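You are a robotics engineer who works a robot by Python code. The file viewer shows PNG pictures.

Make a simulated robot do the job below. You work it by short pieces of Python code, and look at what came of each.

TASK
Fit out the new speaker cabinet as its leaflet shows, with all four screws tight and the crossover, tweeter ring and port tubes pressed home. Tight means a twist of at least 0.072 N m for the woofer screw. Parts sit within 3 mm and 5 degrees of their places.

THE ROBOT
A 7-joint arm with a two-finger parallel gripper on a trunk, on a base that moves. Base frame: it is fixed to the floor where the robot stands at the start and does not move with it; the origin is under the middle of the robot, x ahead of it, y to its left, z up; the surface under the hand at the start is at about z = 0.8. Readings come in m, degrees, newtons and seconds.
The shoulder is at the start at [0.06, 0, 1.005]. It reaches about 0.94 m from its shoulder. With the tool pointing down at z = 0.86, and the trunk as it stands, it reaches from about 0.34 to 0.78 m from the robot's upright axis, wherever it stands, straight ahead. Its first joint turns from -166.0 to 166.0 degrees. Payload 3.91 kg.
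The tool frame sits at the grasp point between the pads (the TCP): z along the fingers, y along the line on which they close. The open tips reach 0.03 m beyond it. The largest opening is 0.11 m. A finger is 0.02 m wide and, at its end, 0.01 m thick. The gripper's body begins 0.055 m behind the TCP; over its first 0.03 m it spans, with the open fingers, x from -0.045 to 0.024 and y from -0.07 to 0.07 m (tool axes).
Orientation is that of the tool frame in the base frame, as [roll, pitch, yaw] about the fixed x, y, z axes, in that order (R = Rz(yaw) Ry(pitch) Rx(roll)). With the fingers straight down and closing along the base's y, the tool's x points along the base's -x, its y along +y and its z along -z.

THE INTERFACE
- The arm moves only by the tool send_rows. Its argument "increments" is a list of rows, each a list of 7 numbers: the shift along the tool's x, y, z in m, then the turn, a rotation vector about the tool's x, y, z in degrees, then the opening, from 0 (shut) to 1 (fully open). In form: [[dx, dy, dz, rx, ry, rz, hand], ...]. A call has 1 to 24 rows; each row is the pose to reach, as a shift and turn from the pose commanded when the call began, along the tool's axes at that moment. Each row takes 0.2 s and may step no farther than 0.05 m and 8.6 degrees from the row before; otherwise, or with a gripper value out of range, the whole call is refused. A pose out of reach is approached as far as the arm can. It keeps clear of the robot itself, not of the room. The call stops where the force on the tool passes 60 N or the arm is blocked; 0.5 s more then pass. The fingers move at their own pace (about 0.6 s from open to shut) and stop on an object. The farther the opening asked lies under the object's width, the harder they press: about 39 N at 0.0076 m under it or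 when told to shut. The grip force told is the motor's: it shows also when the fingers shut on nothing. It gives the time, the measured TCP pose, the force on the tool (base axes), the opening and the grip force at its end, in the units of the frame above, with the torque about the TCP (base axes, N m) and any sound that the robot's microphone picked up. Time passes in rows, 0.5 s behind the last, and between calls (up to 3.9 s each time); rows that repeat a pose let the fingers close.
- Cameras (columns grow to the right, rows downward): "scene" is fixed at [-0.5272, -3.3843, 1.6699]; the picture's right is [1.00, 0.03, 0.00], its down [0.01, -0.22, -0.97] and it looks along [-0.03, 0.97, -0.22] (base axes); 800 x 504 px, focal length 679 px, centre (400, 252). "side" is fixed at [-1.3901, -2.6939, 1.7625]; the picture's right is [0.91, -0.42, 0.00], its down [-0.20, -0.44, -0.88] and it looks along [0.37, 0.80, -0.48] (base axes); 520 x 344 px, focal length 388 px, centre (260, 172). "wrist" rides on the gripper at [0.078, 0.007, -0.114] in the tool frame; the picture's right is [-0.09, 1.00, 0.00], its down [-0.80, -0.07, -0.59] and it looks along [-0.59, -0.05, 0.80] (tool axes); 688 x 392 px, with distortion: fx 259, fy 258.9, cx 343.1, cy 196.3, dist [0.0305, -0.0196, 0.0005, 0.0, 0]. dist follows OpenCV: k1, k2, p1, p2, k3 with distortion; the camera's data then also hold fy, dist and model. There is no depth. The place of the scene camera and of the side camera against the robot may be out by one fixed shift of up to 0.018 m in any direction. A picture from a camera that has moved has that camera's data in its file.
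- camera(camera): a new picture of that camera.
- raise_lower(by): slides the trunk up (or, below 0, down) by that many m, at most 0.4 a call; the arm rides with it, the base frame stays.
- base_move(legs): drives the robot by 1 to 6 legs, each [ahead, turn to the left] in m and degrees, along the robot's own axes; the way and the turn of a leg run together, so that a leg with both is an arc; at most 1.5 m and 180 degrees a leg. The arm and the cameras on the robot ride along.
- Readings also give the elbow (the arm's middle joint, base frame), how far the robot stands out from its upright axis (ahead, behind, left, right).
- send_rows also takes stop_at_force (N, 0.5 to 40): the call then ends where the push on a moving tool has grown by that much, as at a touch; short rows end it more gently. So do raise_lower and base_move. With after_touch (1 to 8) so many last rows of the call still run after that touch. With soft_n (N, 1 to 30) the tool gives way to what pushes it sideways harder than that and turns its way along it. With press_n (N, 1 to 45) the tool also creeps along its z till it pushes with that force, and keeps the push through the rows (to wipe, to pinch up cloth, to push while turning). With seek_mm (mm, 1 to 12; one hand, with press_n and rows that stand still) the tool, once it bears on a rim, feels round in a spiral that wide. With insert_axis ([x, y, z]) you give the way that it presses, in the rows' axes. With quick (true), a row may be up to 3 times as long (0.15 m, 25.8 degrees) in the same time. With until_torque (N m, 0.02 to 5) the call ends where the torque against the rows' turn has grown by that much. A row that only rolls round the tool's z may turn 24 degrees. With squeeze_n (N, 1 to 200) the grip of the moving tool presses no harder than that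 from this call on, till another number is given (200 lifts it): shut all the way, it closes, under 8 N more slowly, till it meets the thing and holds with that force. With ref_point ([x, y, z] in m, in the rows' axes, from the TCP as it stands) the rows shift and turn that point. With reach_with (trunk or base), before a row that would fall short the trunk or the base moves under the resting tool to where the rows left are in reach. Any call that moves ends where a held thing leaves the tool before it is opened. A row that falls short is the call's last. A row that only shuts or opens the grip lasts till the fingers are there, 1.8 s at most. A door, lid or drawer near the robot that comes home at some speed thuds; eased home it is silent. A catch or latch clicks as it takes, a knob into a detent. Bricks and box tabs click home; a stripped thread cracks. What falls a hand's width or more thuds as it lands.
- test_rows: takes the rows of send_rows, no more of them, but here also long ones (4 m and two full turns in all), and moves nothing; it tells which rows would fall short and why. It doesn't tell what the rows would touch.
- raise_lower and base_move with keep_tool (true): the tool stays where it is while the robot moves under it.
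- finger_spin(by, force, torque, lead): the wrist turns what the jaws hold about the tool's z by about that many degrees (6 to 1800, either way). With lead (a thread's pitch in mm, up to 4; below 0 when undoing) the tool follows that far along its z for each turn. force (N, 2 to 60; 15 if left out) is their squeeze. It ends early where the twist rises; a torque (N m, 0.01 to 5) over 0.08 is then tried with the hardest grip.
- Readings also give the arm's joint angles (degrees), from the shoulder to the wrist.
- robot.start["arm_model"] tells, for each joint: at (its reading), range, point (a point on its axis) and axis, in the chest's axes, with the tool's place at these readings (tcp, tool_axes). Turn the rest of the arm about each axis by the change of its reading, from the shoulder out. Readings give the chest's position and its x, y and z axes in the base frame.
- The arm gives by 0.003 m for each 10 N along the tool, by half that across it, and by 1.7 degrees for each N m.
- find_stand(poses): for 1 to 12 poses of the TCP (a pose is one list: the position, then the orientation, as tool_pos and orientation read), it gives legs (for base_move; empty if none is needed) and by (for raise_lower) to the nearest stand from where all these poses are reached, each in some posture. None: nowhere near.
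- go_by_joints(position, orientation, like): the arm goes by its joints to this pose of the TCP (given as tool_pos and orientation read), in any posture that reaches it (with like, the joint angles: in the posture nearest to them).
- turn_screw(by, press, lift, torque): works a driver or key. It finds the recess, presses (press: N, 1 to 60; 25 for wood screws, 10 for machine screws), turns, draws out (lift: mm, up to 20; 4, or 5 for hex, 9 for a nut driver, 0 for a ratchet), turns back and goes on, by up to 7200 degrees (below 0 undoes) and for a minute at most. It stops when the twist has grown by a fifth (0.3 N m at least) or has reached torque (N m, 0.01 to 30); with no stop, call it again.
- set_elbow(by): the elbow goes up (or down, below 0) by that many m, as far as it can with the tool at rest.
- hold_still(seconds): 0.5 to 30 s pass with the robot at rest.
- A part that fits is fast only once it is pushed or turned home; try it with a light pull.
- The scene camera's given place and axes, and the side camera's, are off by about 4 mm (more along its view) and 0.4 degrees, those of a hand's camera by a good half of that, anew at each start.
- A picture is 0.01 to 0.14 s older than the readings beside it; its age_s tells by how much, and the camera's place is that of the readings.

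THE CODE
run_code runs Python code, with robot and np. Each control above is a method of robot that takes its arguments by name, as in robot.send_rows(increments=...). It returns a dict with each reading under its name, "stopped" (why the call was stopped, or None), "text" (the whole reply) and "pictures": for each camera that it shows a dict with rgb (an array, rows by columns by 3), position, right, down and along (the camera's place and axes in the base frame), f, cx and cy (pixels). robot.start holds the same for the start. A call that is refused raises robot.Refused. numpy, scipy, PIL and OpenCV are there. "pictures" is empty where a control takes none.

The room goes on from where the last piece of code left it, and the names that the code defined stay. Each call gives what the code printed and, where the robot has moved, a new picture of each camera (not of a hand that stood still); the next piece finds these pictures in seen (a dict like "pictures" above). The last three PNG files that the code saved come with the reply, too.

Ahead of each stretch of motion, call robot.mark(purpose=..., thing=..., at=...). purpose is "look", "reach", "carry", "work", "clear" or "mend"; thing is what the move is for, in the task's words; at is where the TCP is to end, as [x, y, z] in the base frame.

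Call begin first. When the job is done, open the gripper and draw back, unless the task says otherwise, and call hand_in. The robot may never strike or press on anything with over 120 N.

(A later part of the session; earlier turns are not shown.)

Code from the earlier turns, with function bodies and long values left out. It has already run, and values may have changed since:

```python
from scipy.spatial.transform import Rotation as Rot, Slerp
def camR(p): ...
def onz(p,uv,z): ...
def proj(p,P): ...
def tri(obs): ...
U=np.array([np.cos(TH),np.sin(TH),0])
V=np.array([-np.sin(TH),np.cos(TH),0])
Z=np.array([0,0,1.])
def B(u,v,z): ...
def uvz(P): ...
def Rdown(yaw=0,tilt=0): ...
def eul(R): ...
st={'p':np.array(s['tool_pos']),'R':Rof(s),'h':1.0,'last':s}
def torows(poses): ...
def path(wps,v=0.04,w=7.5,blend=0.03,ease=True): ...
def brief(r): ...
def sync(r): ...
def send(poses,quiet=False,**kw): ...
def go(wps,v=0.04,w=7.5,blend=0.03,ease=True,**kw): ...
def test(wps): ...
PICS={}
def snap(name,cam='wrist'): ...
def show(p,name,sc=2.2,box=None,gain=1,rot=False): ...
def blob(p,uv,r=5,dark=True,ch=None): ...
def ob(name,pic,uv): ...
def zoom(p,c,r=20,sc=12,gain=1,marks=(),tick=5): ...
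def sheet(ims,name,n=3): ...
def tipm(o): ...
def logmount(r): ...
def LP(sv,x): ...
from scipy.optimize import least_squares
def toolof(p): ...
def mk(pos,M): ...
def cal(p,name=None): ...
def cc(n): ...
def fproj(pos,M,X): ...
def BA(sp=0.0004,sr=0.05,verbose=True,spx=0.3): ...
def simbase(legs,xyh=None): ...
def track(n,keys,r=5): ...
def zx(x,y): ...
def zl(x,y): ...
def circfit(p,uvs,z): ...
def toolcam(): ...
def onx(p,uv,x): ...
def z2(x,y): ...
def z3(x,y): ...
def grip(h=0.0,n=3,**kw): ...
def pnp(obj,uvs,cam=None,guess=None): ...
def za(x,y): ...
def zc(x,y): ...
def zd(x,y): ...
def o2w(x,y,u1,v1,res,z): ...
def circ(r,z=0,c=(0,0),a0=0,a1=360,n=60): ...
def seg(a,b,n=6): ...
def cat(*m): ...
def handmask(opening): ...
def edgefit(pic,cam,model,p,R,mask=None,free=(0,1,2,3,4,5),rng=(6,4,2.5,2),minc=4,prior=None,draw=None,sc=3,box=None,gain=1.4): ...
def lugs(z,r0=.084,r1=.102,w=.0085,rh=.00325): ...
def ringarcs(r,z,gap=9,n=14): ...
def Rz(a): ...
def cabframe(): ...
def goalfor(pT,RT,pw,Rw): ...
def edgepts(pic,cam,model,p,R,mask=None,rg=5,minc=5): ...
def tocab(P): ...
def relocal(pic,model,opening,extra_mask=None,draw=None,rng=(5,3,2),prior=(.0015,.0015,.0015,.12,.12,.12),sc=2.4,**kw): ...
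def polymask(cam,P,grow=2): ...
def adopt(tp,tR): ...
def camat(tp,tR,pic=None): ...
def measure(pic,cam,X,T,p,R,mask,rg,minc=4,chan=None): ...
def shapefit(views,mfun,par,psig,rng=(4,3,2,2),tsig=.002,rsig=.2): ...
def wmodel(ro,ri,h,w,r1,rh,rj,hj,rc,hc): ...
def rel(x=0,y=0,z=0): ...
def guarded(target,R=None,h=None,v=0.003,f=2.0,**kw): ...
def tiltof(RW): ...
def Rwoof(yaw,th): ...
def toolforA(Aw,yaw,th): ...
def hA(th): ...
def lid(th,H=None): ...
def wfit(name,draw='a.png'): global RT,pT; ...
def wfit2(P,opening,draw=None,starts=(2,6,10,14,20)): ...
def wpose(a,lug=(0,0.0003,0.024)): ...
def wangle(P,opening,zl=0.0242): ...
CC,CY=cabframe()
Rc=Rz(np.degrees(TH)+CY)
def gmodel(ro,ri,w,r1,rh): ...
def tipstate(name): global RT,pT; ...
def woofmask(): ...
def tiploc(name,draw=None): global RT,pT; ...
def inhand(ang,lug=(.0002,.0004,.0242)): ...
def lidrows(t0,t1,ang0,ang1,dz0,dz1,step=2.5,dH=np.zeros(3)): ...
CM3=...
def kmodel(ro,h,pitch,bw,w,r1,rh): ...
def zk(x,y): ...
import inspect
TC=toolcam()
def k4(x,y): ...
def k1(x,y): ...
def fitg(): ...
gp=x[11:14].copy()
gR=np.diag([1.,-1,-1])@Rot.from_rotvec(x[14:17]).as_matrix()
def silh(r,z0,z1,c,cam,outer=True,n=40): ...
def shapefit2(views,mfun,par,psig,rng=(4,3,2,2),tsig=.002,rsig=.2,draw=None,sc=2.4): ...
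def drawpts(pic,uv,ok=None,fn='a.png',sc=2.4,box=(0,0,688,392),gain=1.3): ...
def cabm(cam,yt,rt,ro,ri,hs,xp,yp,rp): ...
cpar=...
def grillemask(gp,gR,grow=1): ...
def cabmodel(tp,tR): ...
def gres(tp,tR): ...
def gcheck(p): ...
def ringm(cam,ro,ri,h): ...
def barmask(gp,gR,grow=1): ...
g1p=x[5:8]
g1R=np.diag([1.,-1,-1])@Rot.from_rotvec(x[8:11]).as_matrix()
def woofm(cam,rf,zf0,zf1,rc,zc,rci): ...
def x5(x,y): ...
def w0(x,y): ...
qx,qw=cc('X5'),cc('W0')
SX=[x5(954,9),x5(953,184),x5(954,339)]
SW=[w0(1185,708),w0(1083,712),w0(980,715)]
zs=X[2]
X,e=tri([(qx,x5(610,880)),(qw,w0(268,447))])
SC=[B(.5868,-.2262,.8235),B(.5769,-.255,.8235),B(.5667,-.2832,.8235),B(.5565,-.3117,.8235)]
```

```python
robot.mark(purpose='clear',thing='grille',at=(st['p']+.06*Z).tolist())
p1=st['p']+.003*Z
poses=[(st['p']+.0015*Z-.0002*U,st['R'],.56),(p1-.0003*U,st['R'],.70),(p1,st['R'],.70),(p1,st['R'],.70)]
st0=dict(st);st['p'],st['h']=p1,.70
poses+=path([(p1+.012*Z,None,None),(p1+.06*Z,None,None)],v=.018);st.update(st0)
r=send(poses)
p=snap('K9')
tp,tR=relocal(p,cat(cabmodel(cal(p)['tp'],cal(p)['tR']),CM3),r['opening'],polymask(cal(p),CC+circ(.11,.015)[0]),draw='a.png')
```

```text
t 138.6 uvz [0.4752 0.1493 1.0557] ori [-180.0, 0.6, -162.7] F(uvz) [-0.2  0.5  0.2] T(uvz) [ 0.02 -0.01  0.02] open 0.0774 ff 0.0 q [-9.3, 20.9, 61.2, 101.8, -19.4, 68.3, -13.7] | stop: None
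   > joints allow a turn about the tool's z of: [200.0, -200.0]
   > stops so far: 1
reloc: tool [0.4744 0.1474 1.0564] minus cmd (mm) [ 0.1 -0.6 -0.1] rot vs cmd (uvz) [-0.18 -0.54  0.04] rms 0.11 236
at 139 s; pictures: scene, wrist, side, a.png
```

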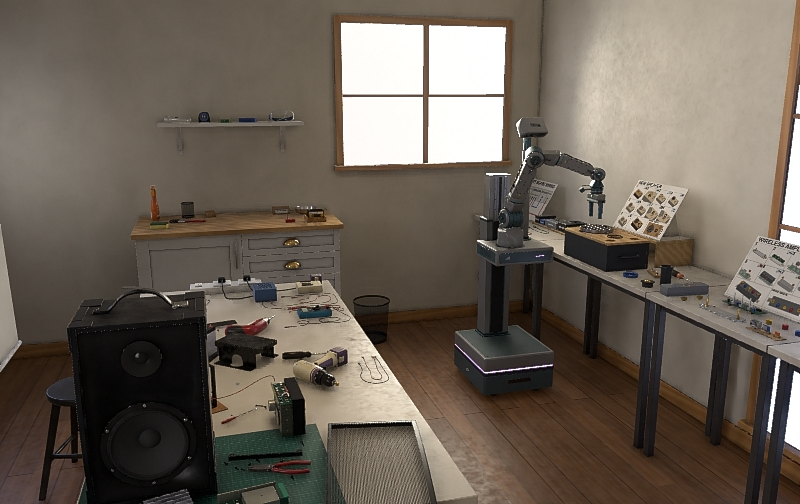

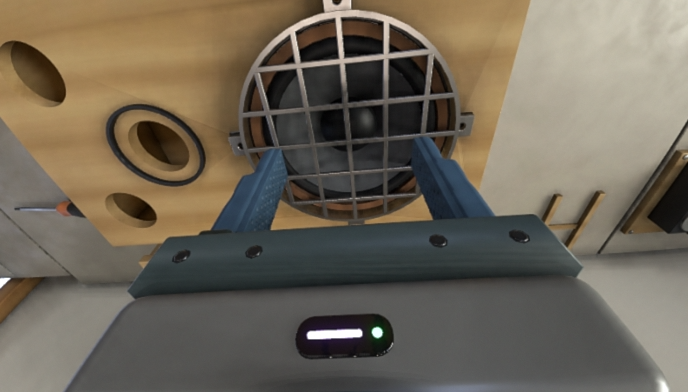

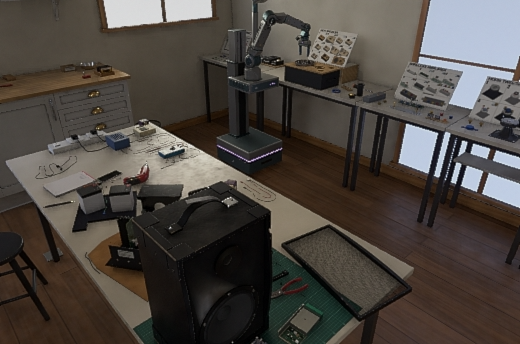

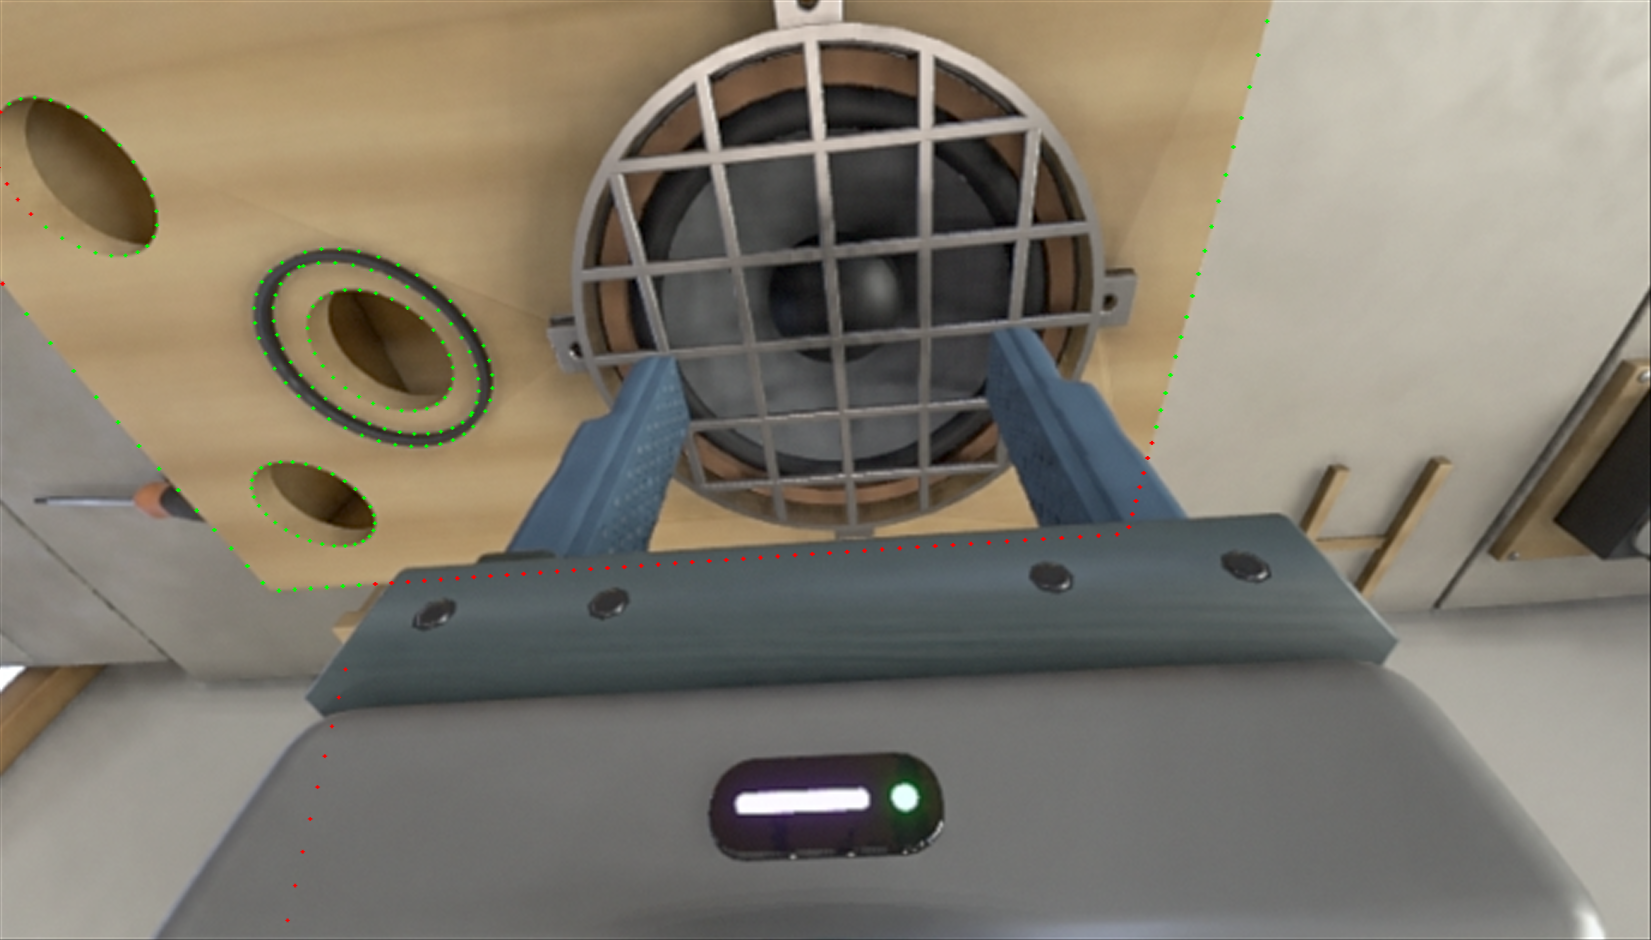

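```python
def grm(cam,pit=.03,bw=.0015,bh=.002,ro=.0874,ri=.0842,h=.014,d=.0119,r1=.1025,lw=.0085):
    """grille edges, top at z=0, cam in grille frame"""
    ms=[]
    X,T=silh(ro,-h,0,(0,0),cam,True,72);k=np.abs(circ(1,n=72)[0][:,:2]).min(1)>.12;ms.append((X[k],T[k]))
    X,T=circ(ri,0,n=72);N=-circ(1,n=72)[0];k=(((cam-X)*N).sum(1)<0)&(np.abs((N[:,:2]*.084+.015)%.03-.015).min(1)>.003);ms.append((X[k],T[k]))
    for ax in(0,1):
        for i in range(-2,3):
            for s in(-1,1):
                z=-bh if s*(cam[1-ax]-i*.03)>0 else 0
                for t in(-.069,-.052,-.038,-.022,-.008,.008,.022,.038,.052,.069):
                    if np.hypot(t,i*.03)>.078: continue
                    P=np.zeros(3);P[ax]=t*pit/.03;P[1-ax]=i*pit+s*bw;P[2]=z;T=np.zeros(3);T[ax]=1;ms.append((P[None],T[None]))
    for k in range(4):
        Q=Rz(90*k);c=Q.T@cam
        m=[seg((.097,s*lw,-d),(.102,s*lw,-d),2) for s in(-1,1) if s*c[1]<lw]
        if c[0]<.1: m.append(seg((r1,-lw,-d),(r1,lw,-d),4))
        if m: m=cat(*m);ms.append((m[0]@Q.T,m[1]@Q.T))
    return cat(*ms)
q=camat(tp,tR);G0=CC+.0226*Z
vs=[(p,q,G0,Rc,handmask(.0774)),(PICS['K4'],TC,gp,gR,handmask(.0638)),(PICS['K1'],TC,g1p,g1R,handmask(.078))]
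gpar2,ps=shapefit2(vs,lambda cam,*a:grm(cam,.03,*a),[.0015,.002,.0874,.0842,.014,.0119,.1025,.0085],[.001,.002,.001,.001,.002,.002,.001,.001],rng=(2,1.5,1.2),tsig=.003,rsig=1,draw=['a.png',None,None],sc=2.6)
print(tocab(ps[0][0])*1e3,Rot.from_matrix(Rc.T@ps[0][1]).as_rotvec(degrees=True))
sheet([zoom(p,(337,12),14,14,1.3),zoom(p,(464,124),14,14,1.5),zoom(p,(238,143),14,14,1.5)],'b.png',3)
```

```text
par [  1.8    0.97  87.81  84.37   0.73  11.64 103.09   9.14] rms 0.23
[[ 0.12  0.08 -0.96 -0.37 -0.02  0.02]
 [-0.01 -0.23  1.14 -0.14  0.    0.  ]
 [-0.1  -0.27  0.8  -0.06  0.15 -0.  ]]
[ 0.1419  0.0426 21.6355] [-0.3675 -0.0248  0.0159]
at 139 s; pictures: a.png, b.png
```

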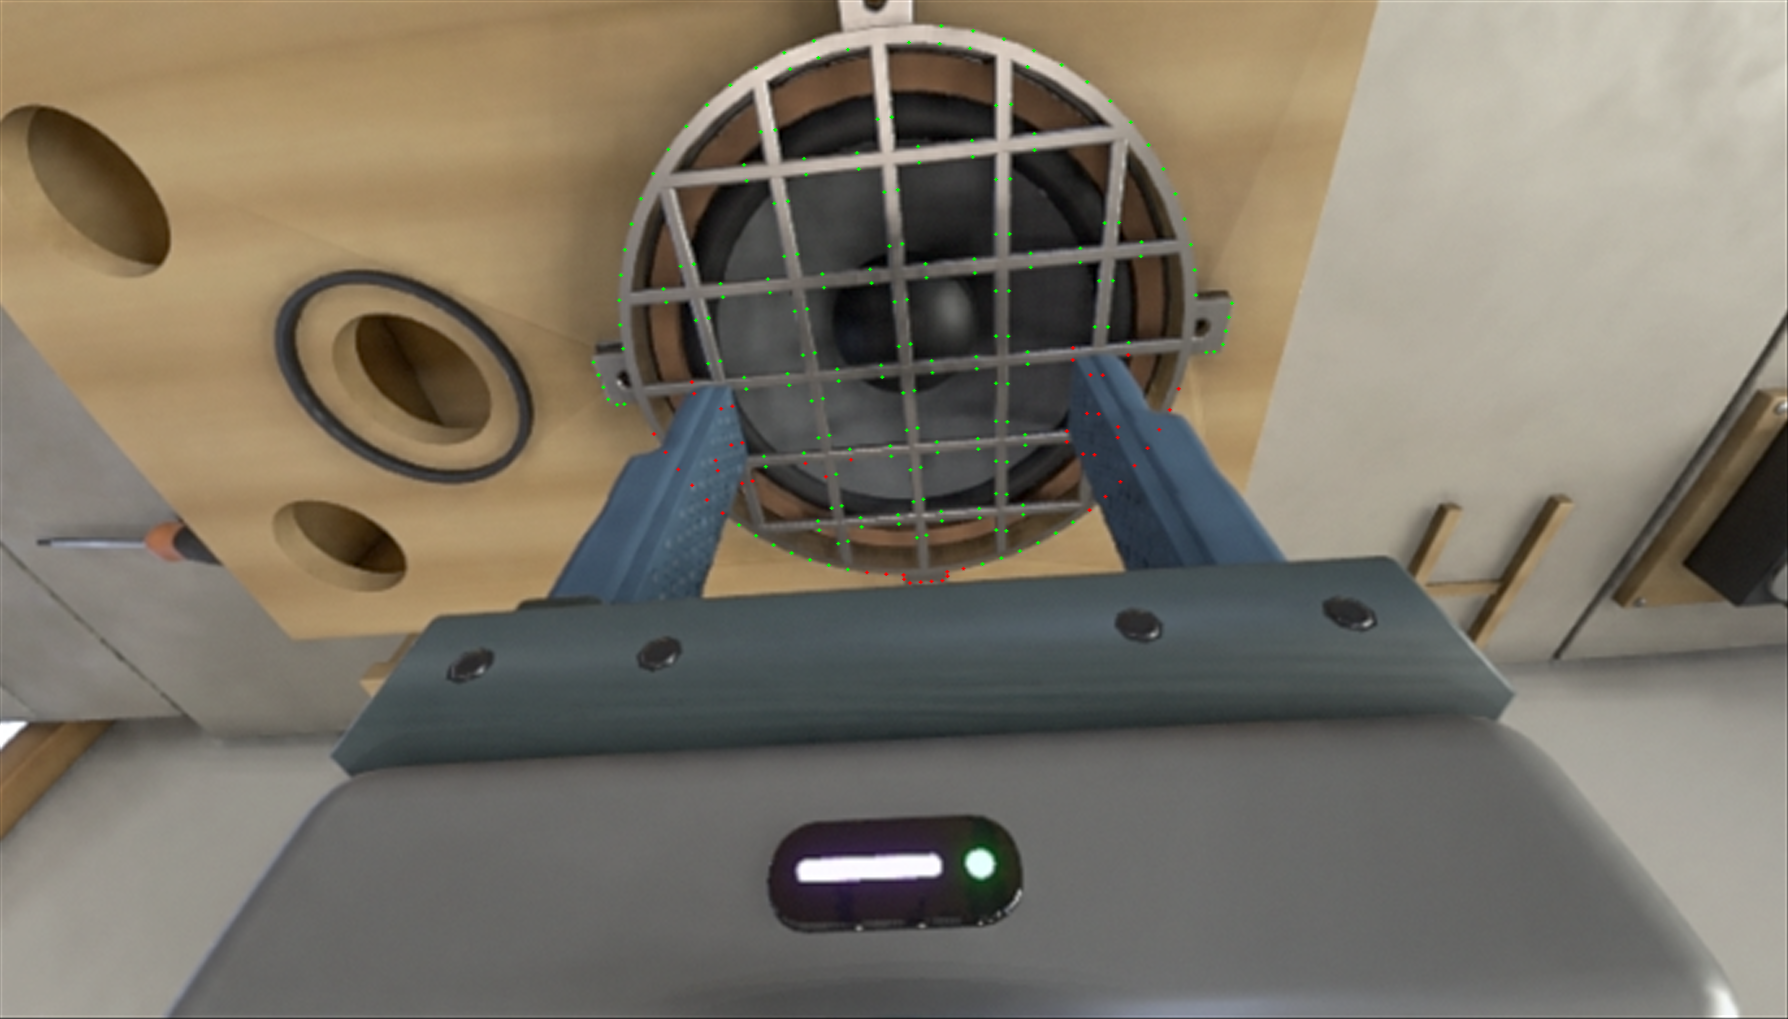

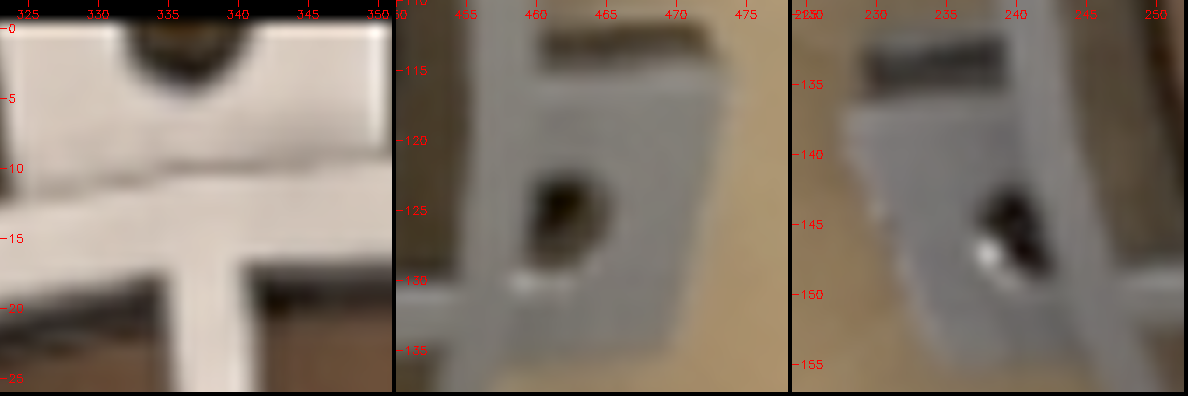

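```python
gpar2[4]=.014
GP=np.array([.0001,.00005,.0216])
def fullmodel(tp,tR):
    c=tocab(camat(tp,tR)['position']);X,T=grm(c-GP,.03,*gpar2)
    return cat(cabm(c,*cpar),(X+GP,T),(CM3[0][CM3[0][:,2]>1e-6],CM3[1][CM3[0][:,2]>1e-6]))
robot.mark(purpose='reach',thing='woofer screw',at=(st['p']-.34*V).tolist())
r=robot.base_move(legs=[[.34,0]]);brief(r);sync(r);print(r['text'])
p=snap('N1');q=cal(p)
drawpts(p,proj(q,np.vstack([SC,CC+fullmodel(q['tp'],q['tR'])[0]@Rc.T])),None,'a.png')
```

```text
t 141.1 uvz [ 0.4804 -0.1867  1.0549] ori [-179.9, 0.5, -162.2] F(uvz) [-0.4 -0.3 -0.6] T(uvz) [-0.    0.02 -0.01] open 0.0774 ff 0.1 q [-9.3, 20.9, 61.2, 101.8, -19.5, 68.3, -13.7] | stop: None
   > stops so far: 1
time_s: 141.1
tool_pos: [0.5142, -0.0354, 1.0549]
orientation: [-179.9, 0.5, -162.2]
force: [-0.3, -0.4, -0.6]
torque: [-0.01, 0.02, -0.01]
opening: 0.0774
finger_force: 0.1
joint angles: [-9.3, 20.9, 61.2, 101.8, -19.5, 68.3, -13.7]
elbow: [0.1735, -0.049, 1.3554]
trunk travel left (down, up): [-0.449, 0.161]
robot x, y, heading: [0.0516, 0.13, -72.1]
stands out: [0.355, 0.25, 0.432, 0.258]
chest position: [0.0535, 0.129, 1.0045]
chest axes: [[0.3089, -0.9511, -0.0001], [0.9511, 0.3089, -0.0002], [0.0002, -0.0001, 1.0]]
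stops so far: 1
at 141 s; pictures: scene, wrist, side, a.png
```

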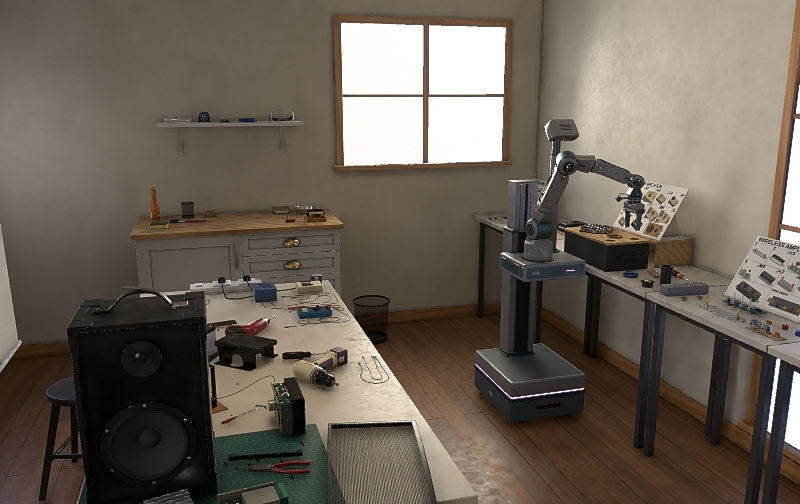

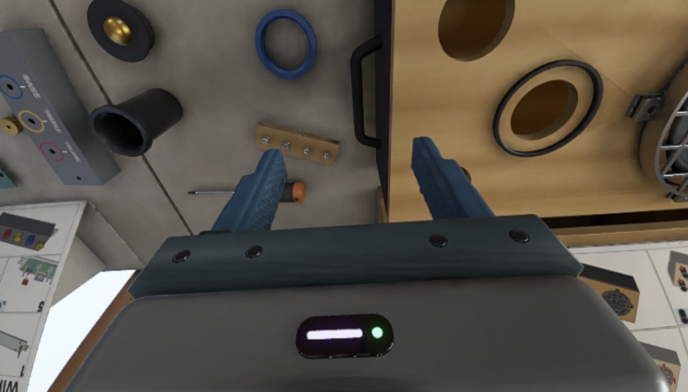

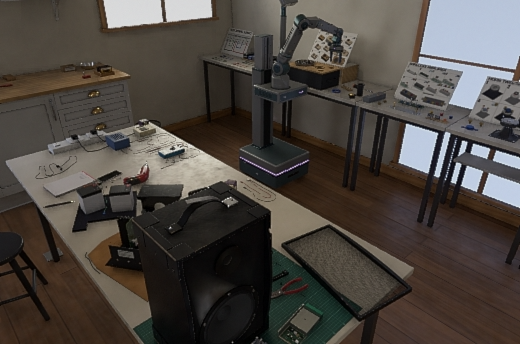

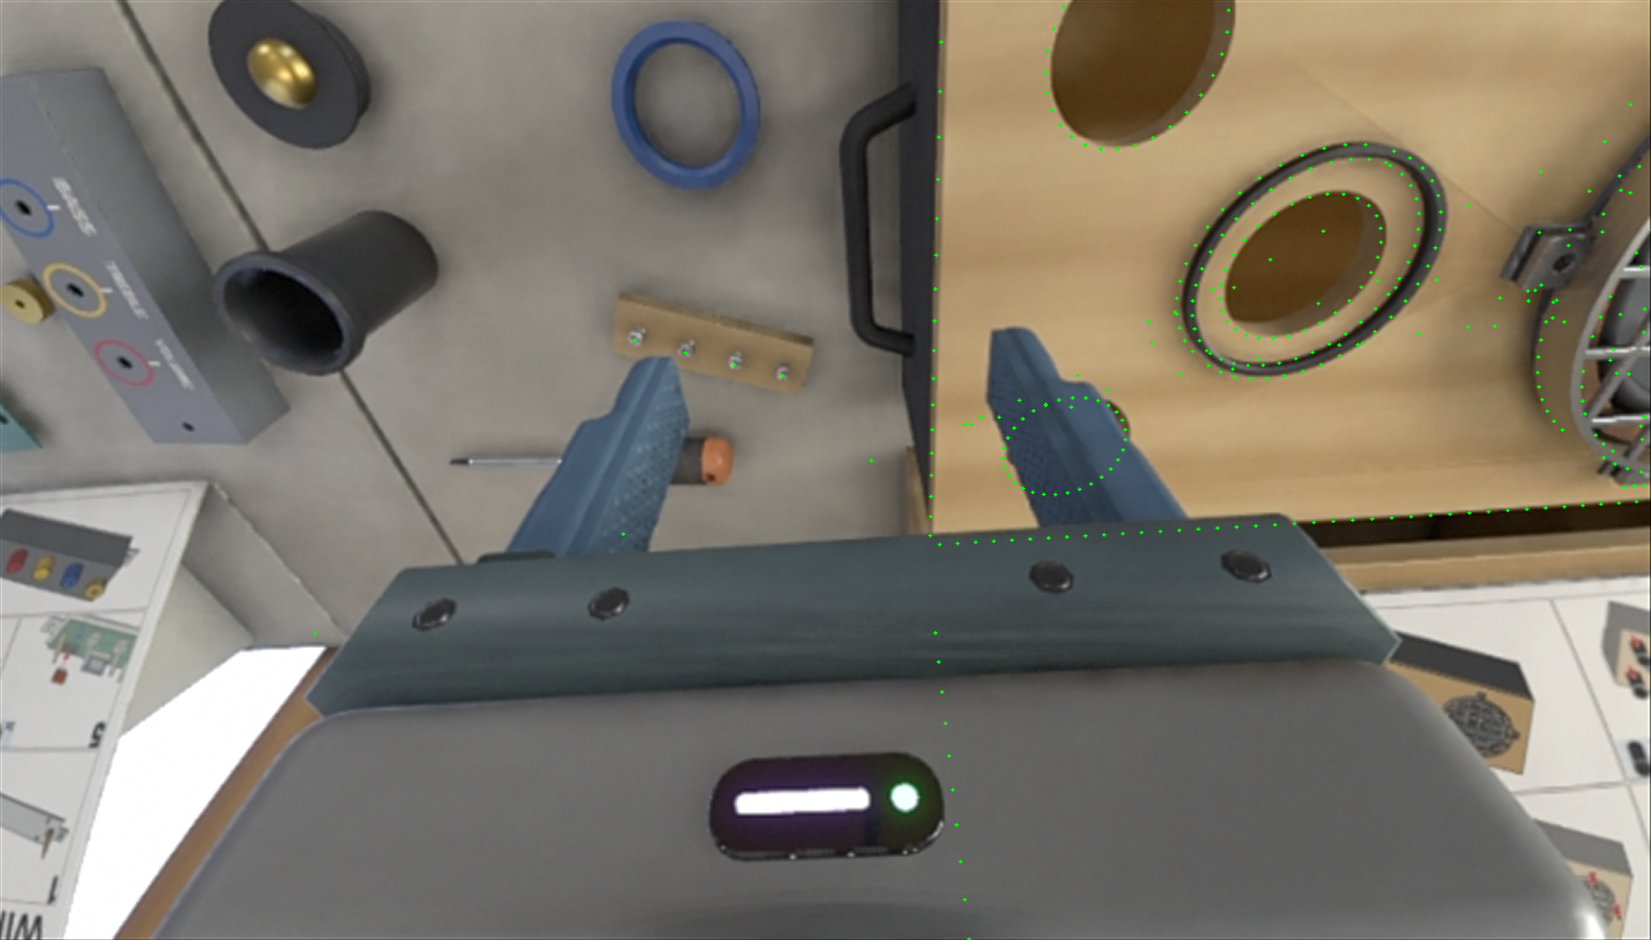

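```python
def infov(model,tp,tR):
    q=camat(tp,tR);X,T=model;c=(CC+X@Rc.T-q['position'])@camR(q)
    k=(c[:,2]>.02)&(np.abs(c[:,0])<1.4*c[:,2])&(np.abs(c[:,1])<.82*c[:,2]);return X[k],T[k]
def loc(p,opening,extra=None,draw=None,rng=(6,4,2.5,1.5),prior=(.002,.002,.002,.15,.15,.15),add=None):
    q=cal(p);m=fullmodel(q['tp'],q['tR'])
    if add is not None: m=cat(m,add)
    return relocal(p,infov(m,q['tp'],q['tR']),opening,extra,draw=draw,rng=rng,prior=prior)
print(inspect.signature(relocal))
tp,tR=loc(p,.0774,draw='a.png');LOC={'N1':(tp,tR)}
q=camat(tp,tR)
mk_=[proj(q,CC+Rc@np.array([xx,-.1025,z])) for z in(0,.003,.006,.01) for xx in(-.0085,.0085)]
sheet([zoom(p,(645,105),24,20,1.5,marks=mk_),zoom(p,(296,148),40,12,1.3,marks=proj(q,np.array(SC)))],'b.png',2)
```

```text
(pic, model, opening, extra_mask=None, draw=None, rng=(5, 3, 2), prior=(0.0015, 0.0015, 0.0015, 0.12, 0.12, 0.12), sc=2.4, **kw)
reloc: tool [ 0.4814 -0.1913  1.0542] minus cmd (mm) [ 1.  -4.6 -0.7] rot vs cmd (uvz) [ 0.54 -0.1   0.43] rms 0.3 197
at 141 s; pictures: a.png, b.png
```

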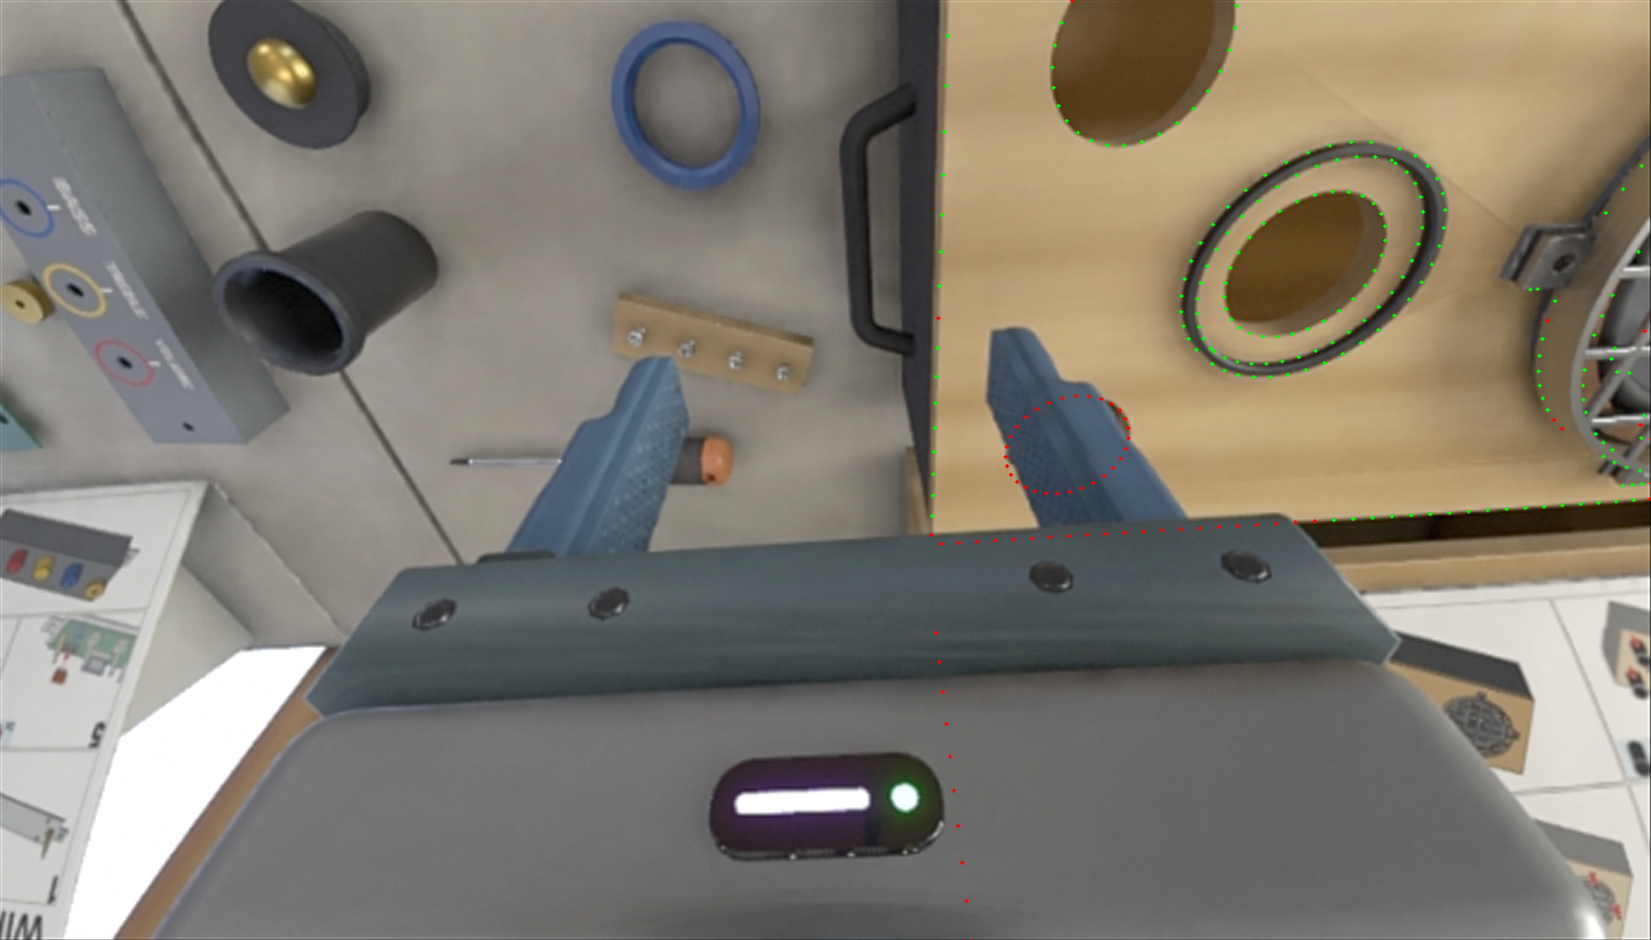

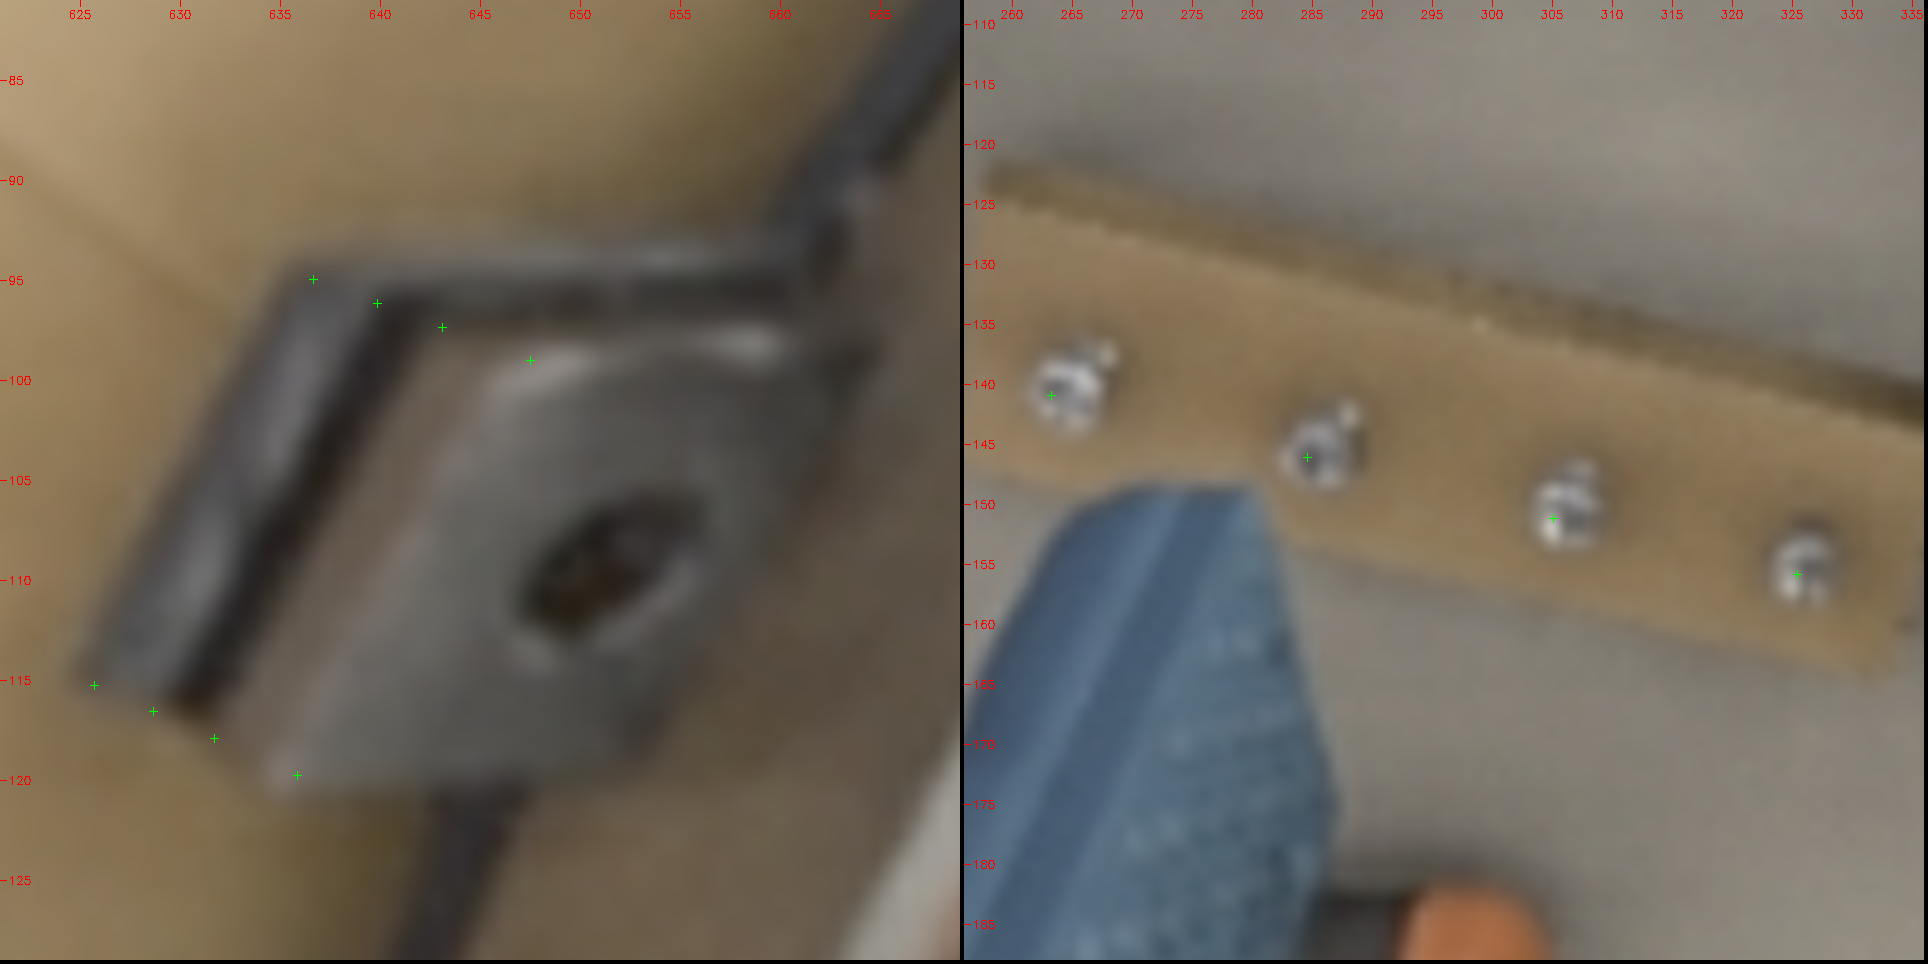

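```python
SX_=-.0055
R=Rdown(0);pg=SC[1]-R@np.array([SX_,0,.0225])
robot.mark(purpose='reach',thing='woofer screw',at=pg.tolist())
r=go([(pg+.13*Z,R,.3),(pg+.032*Z,R,.22)],v=.035,blend=.06)
p=snap('N2');q=cal(p)
sheet([zoom(p,proj(q,SC[1]),50,9,1.3,marks=proj(q,np.array(SC)),tick=10)],'a.png',1)
```

```text
t 143.3 uvz [ 0.5718 -0.2569  0.8762] ori [179.9, 0.1, -162.8] F(uvz) [-0.6 -0.1 -0.7] T(uvz) [0.   0.01 0.  ] open 0.0244 ff 0.2 q [-28.1, 48.5, 45.3, 89.0, -38.2, 58.9, -5.4] | stop: None
   > joints allow a turn about the tool's z of: [240.0, -180.0]
   > stops so far: 1
at 143 s; pictures: scene, wrist, side, a.png
```

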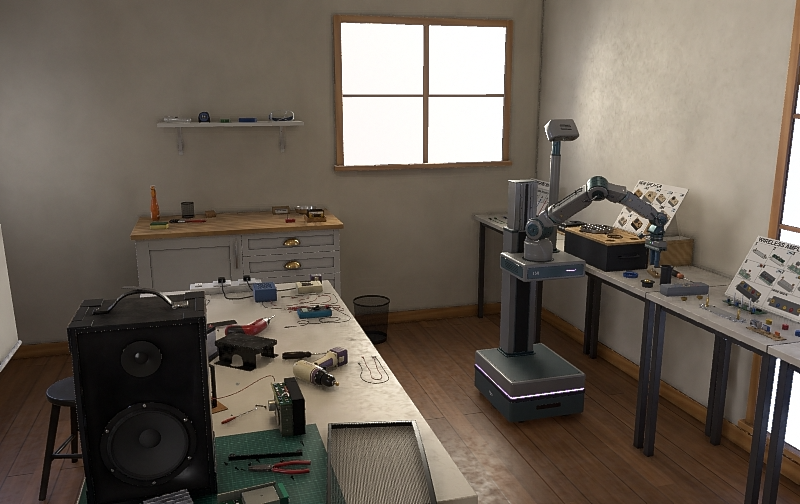

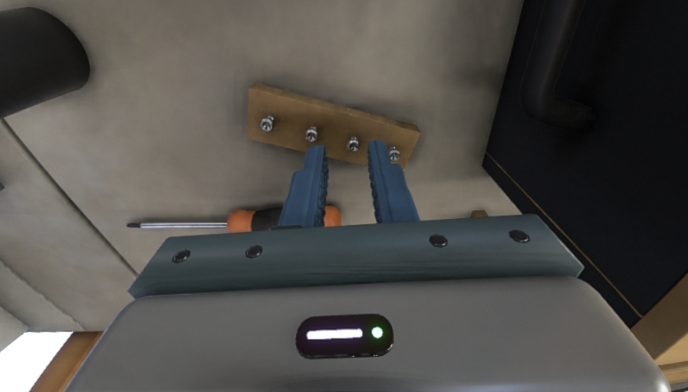

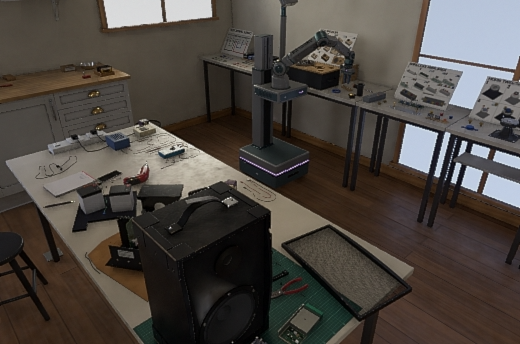

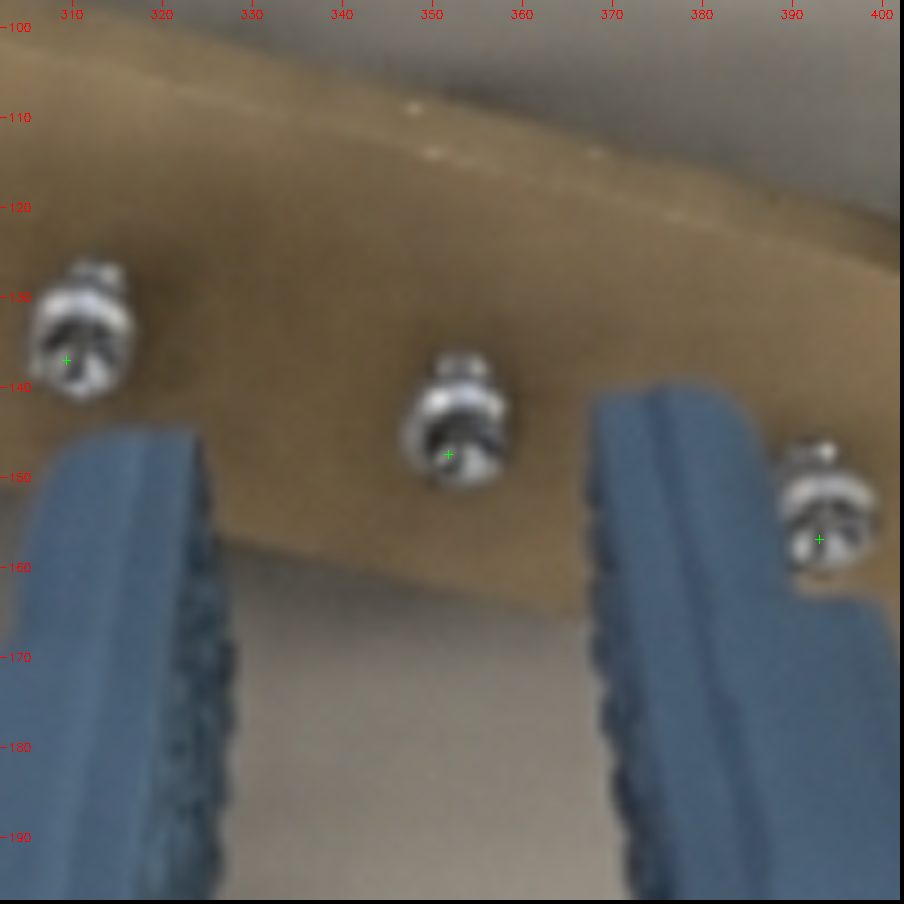

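```python
C2=[(393.9,155.7),(353,146.2),(311,136),(267,125)]
sheet([zoom(p,np.array(c)-[0,2],11,20,1.2,marks=[c],tick=2) for c in C2],'a.png',4)
show(p,'b.png',7,(235,70,435,180),1.5)
```

```text
at 143 s; pictures: a.png, b.png
```

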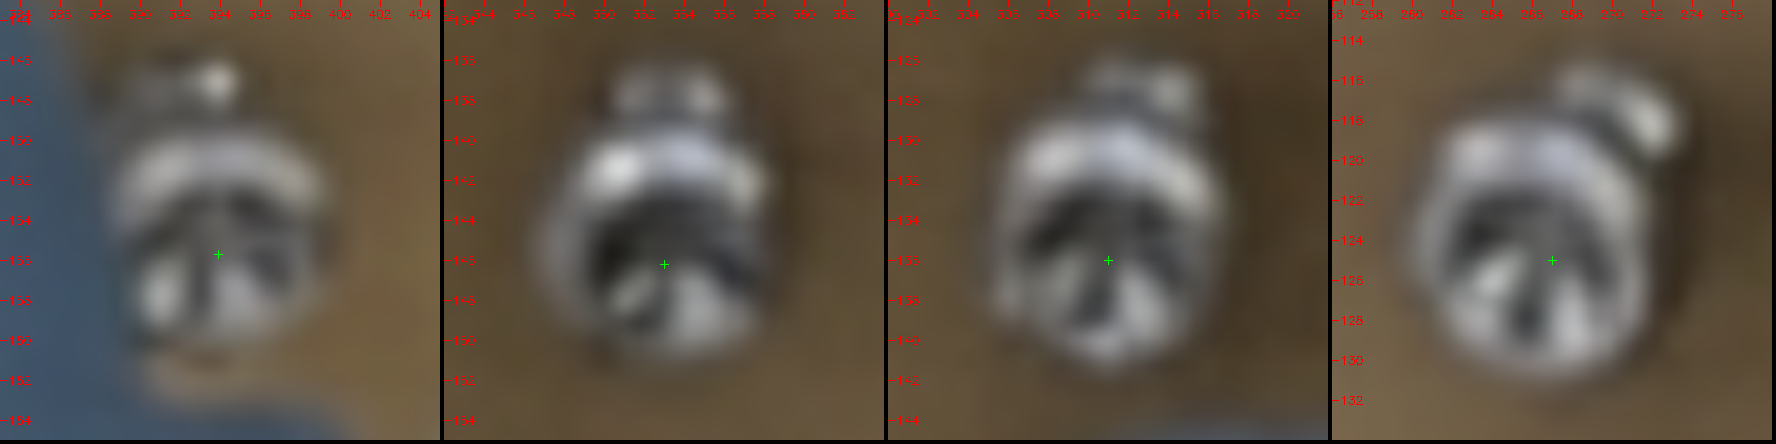

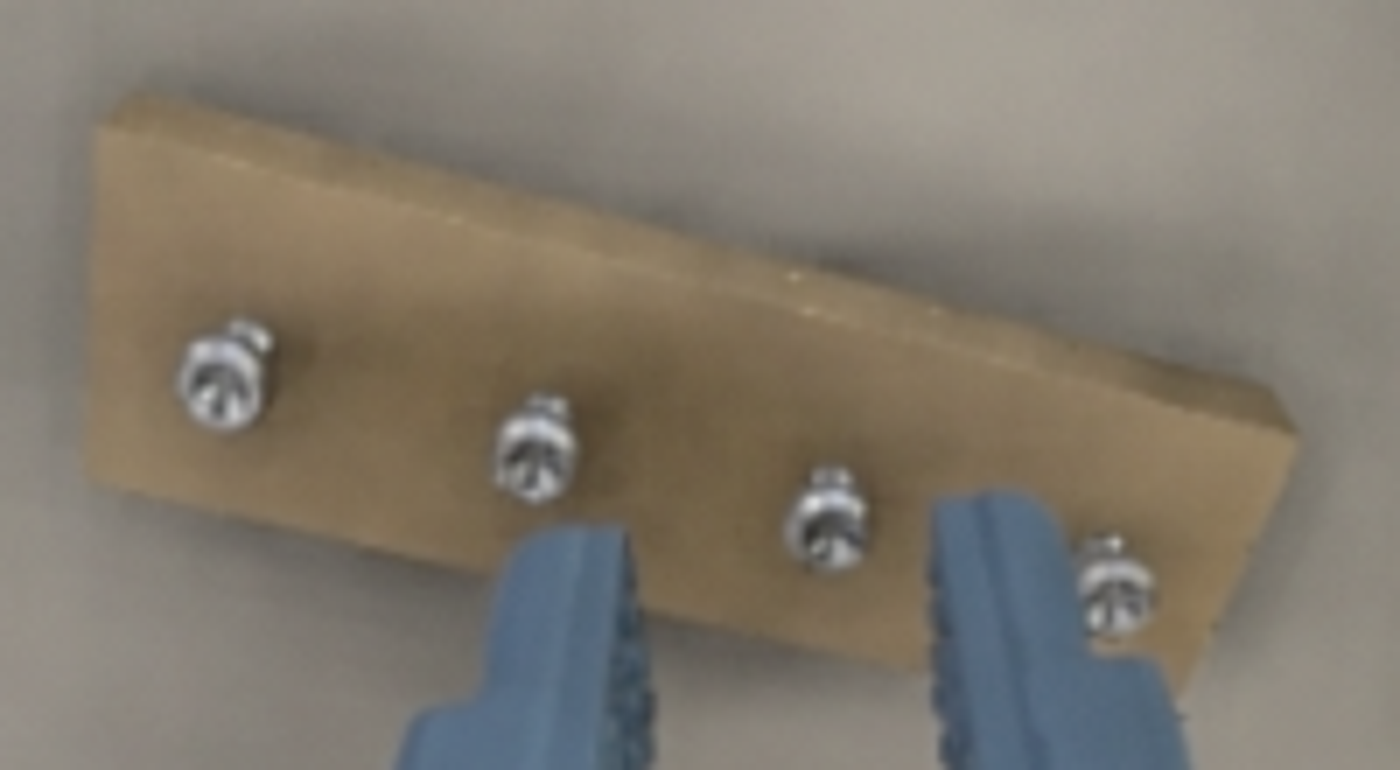

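```python
C2=np.array([(393.9,155.8),(353,146.2),(310.8,136.2),(266.2,125.8)]);C1=np.array([(326,155.3),(306,150.8),(285.4,145.9),(264.5,140.9)])
q2=cal(p);q1=camat(*LOC['N1']);q1r=cal(PICS['N1'])
for a,b in zip(C1,C2):
    X,e=tri([(q1,a),(q2,b)]);X2,e2=tri([(q1r,a),(q2,b)]);print(uvz(X),e,uvz(X2),e2)
po=None
def screwfit(q,C,idx,sp=.03):
    # heads on a level line, spacing sp; attitude from the readings
    def f(x): return (proj(q,np.array([[x[0]+k*sp*np.cos(x[3]),x[1]+k*sp*np.sin(x[3]),x[2]] for k in idx]))-C).ravel()
    d=SC[3]-SC[0];so=least_squares(f,np.r_[SC[0],np.arctan2(d[1],d[0])],x_scale=1e-3);x=so.x
    return np.array([[x[0]+k*sp*np.cos(x[3]),x[1]+k*sp*np.sin(x[3]),x[2]] for k in range(4)]),np.abs(so.fun).max()
S2,e=screwfit(q2,C2,range(4));print(np.array([uvz(s) for s in S2]),e,'tool',uvz(q2['tp']))
print('in tool',(S2[1]-q2['tp'])@q2['tR'])
def n2(x,y): return np.array([235+x/7,70+y/7])
for z in(.808,.81,.812): 
    Q=[onz(q2,n2(*c),z) for c in((97,129),(88,478),(1298,433))];print(z,[uvz(a).round(4).tolist() for a in Q],np.linalg.norm(Q[0]-Q[1]),np.linalg.norm(Q[0]-Q[2]))
print([uvz(onz(q2,n2(*c),.8005)) for c in((137,88),(1272,384))])
```

```text
[ 0.5866 -0.2254  0.8223] [array([0., 0.]), array([-0. , -0.1])] [ 0.5849 -0.2258  0.8246] [array([0. , 0.3]), array([-0. , -0.7])]
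[ 0.5775 -0.2541  0.821 ] [array([-0. , -0.1]), array([0. , 0.3])] [ 0.5752 -0.2541  0.8246] [array([0. , 0.2]), array([-0.1, -0.5])]
[ 0.5667 -0.2822  0.8227] [array([-0.1, -0.1]), array([0.1, 0.2])] [ 0.5642 -0.2817  0.8271] [array([0.2, 0.3]), array([-0.4, -0.8])]
[ 0.5564 -0.3099  0.824 ] [array([-0.1,  0. ]), array([ 0.3, -0. ])] [ 0.5611 -0.3151  0.8109] [array([0.4, 0.1]), array([-0.8, -0.1])]
[[ 0.5864 -0.2256  0.8226]
 [ 0.5766 -0.2539  0.8226]
 [ 0.5667 -0.2823  0.8226]
 [ 0.5569 -0.3106  0.8226]] 0.2744892315864149 tool [ 0.5723 -0.2584  0.8758]
in tool [-0.0043  0.0043  0.0533]
0.808 [[0.5363, -0.3201, 0.808], [0.5705, -0.3318, 0.808], [0.5765, -0.2043, 0.808]] 0.03620788707175448 0.12258371501438226
0.81 [[0.5358, -0.3193, 0.81], [0.5697, -0.3309, 0.81], [0.5756, -0.2048, 0.81]] 0.03580727936478224 0.12122743645311955
0.812 [[0.5354, -0.3186, 0.812], [0.5689, -0.33, 0.812], [0.5747, -0.2054, 0.812]] 0.035406671657810106 0.1198711578918568
[array([ 0.5346, -0.3178,  0.8005]), array([ 0.574 , -0.2055,  0.8005])]
at 143 s; pictures: none, as the robot has not moved
```

```python
print(uvz(cal(PICS['N1'])['tp']))
SC=[s for s in S2];adopt(q2['tp'],q2['tR'])
pg=SC[1]-R@np.array([SX_,0,.0225])
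r=go([(pg+.018*Z,R,None),(pg,R,None)],v=.009,blend=.008)
p=snap('N3');q=cal(p)
sheet([zoom(p,proj(TC,np.array([SX_,0,.0225])),60,8,1.3,marks=[proj(TC,np.array([SX_,0,.0225]))],tick=10),zoom(p,proj(TC,np.array([SX_,0,.0225])),12,40,1.3,marks=[proj(TC,np.array([SX_,0,.0225]))],tick=2)],'a.png',2)
```

```text
[ 0.4798 -0.1891  1.0556]
t 144.8 uvz [ 0.5701 -0.2536  0.847 ] ori [179.9, 0.1, -162.7] F(uvz) [-0.  -0.7  0. ] T(uvz) [ 0.01  0.02 -0.04] open 0.0244 ff 0.1 q [-29.1, 50.3, 43.4, 90.7, -39.8, 55.4, -3.8] | stop: None
   > joints allow a turn about the tool's z of: [240.0, -180.0]
   > stops so far: 1
at 145 s; pictures: scene, wrist, side, a.png
```

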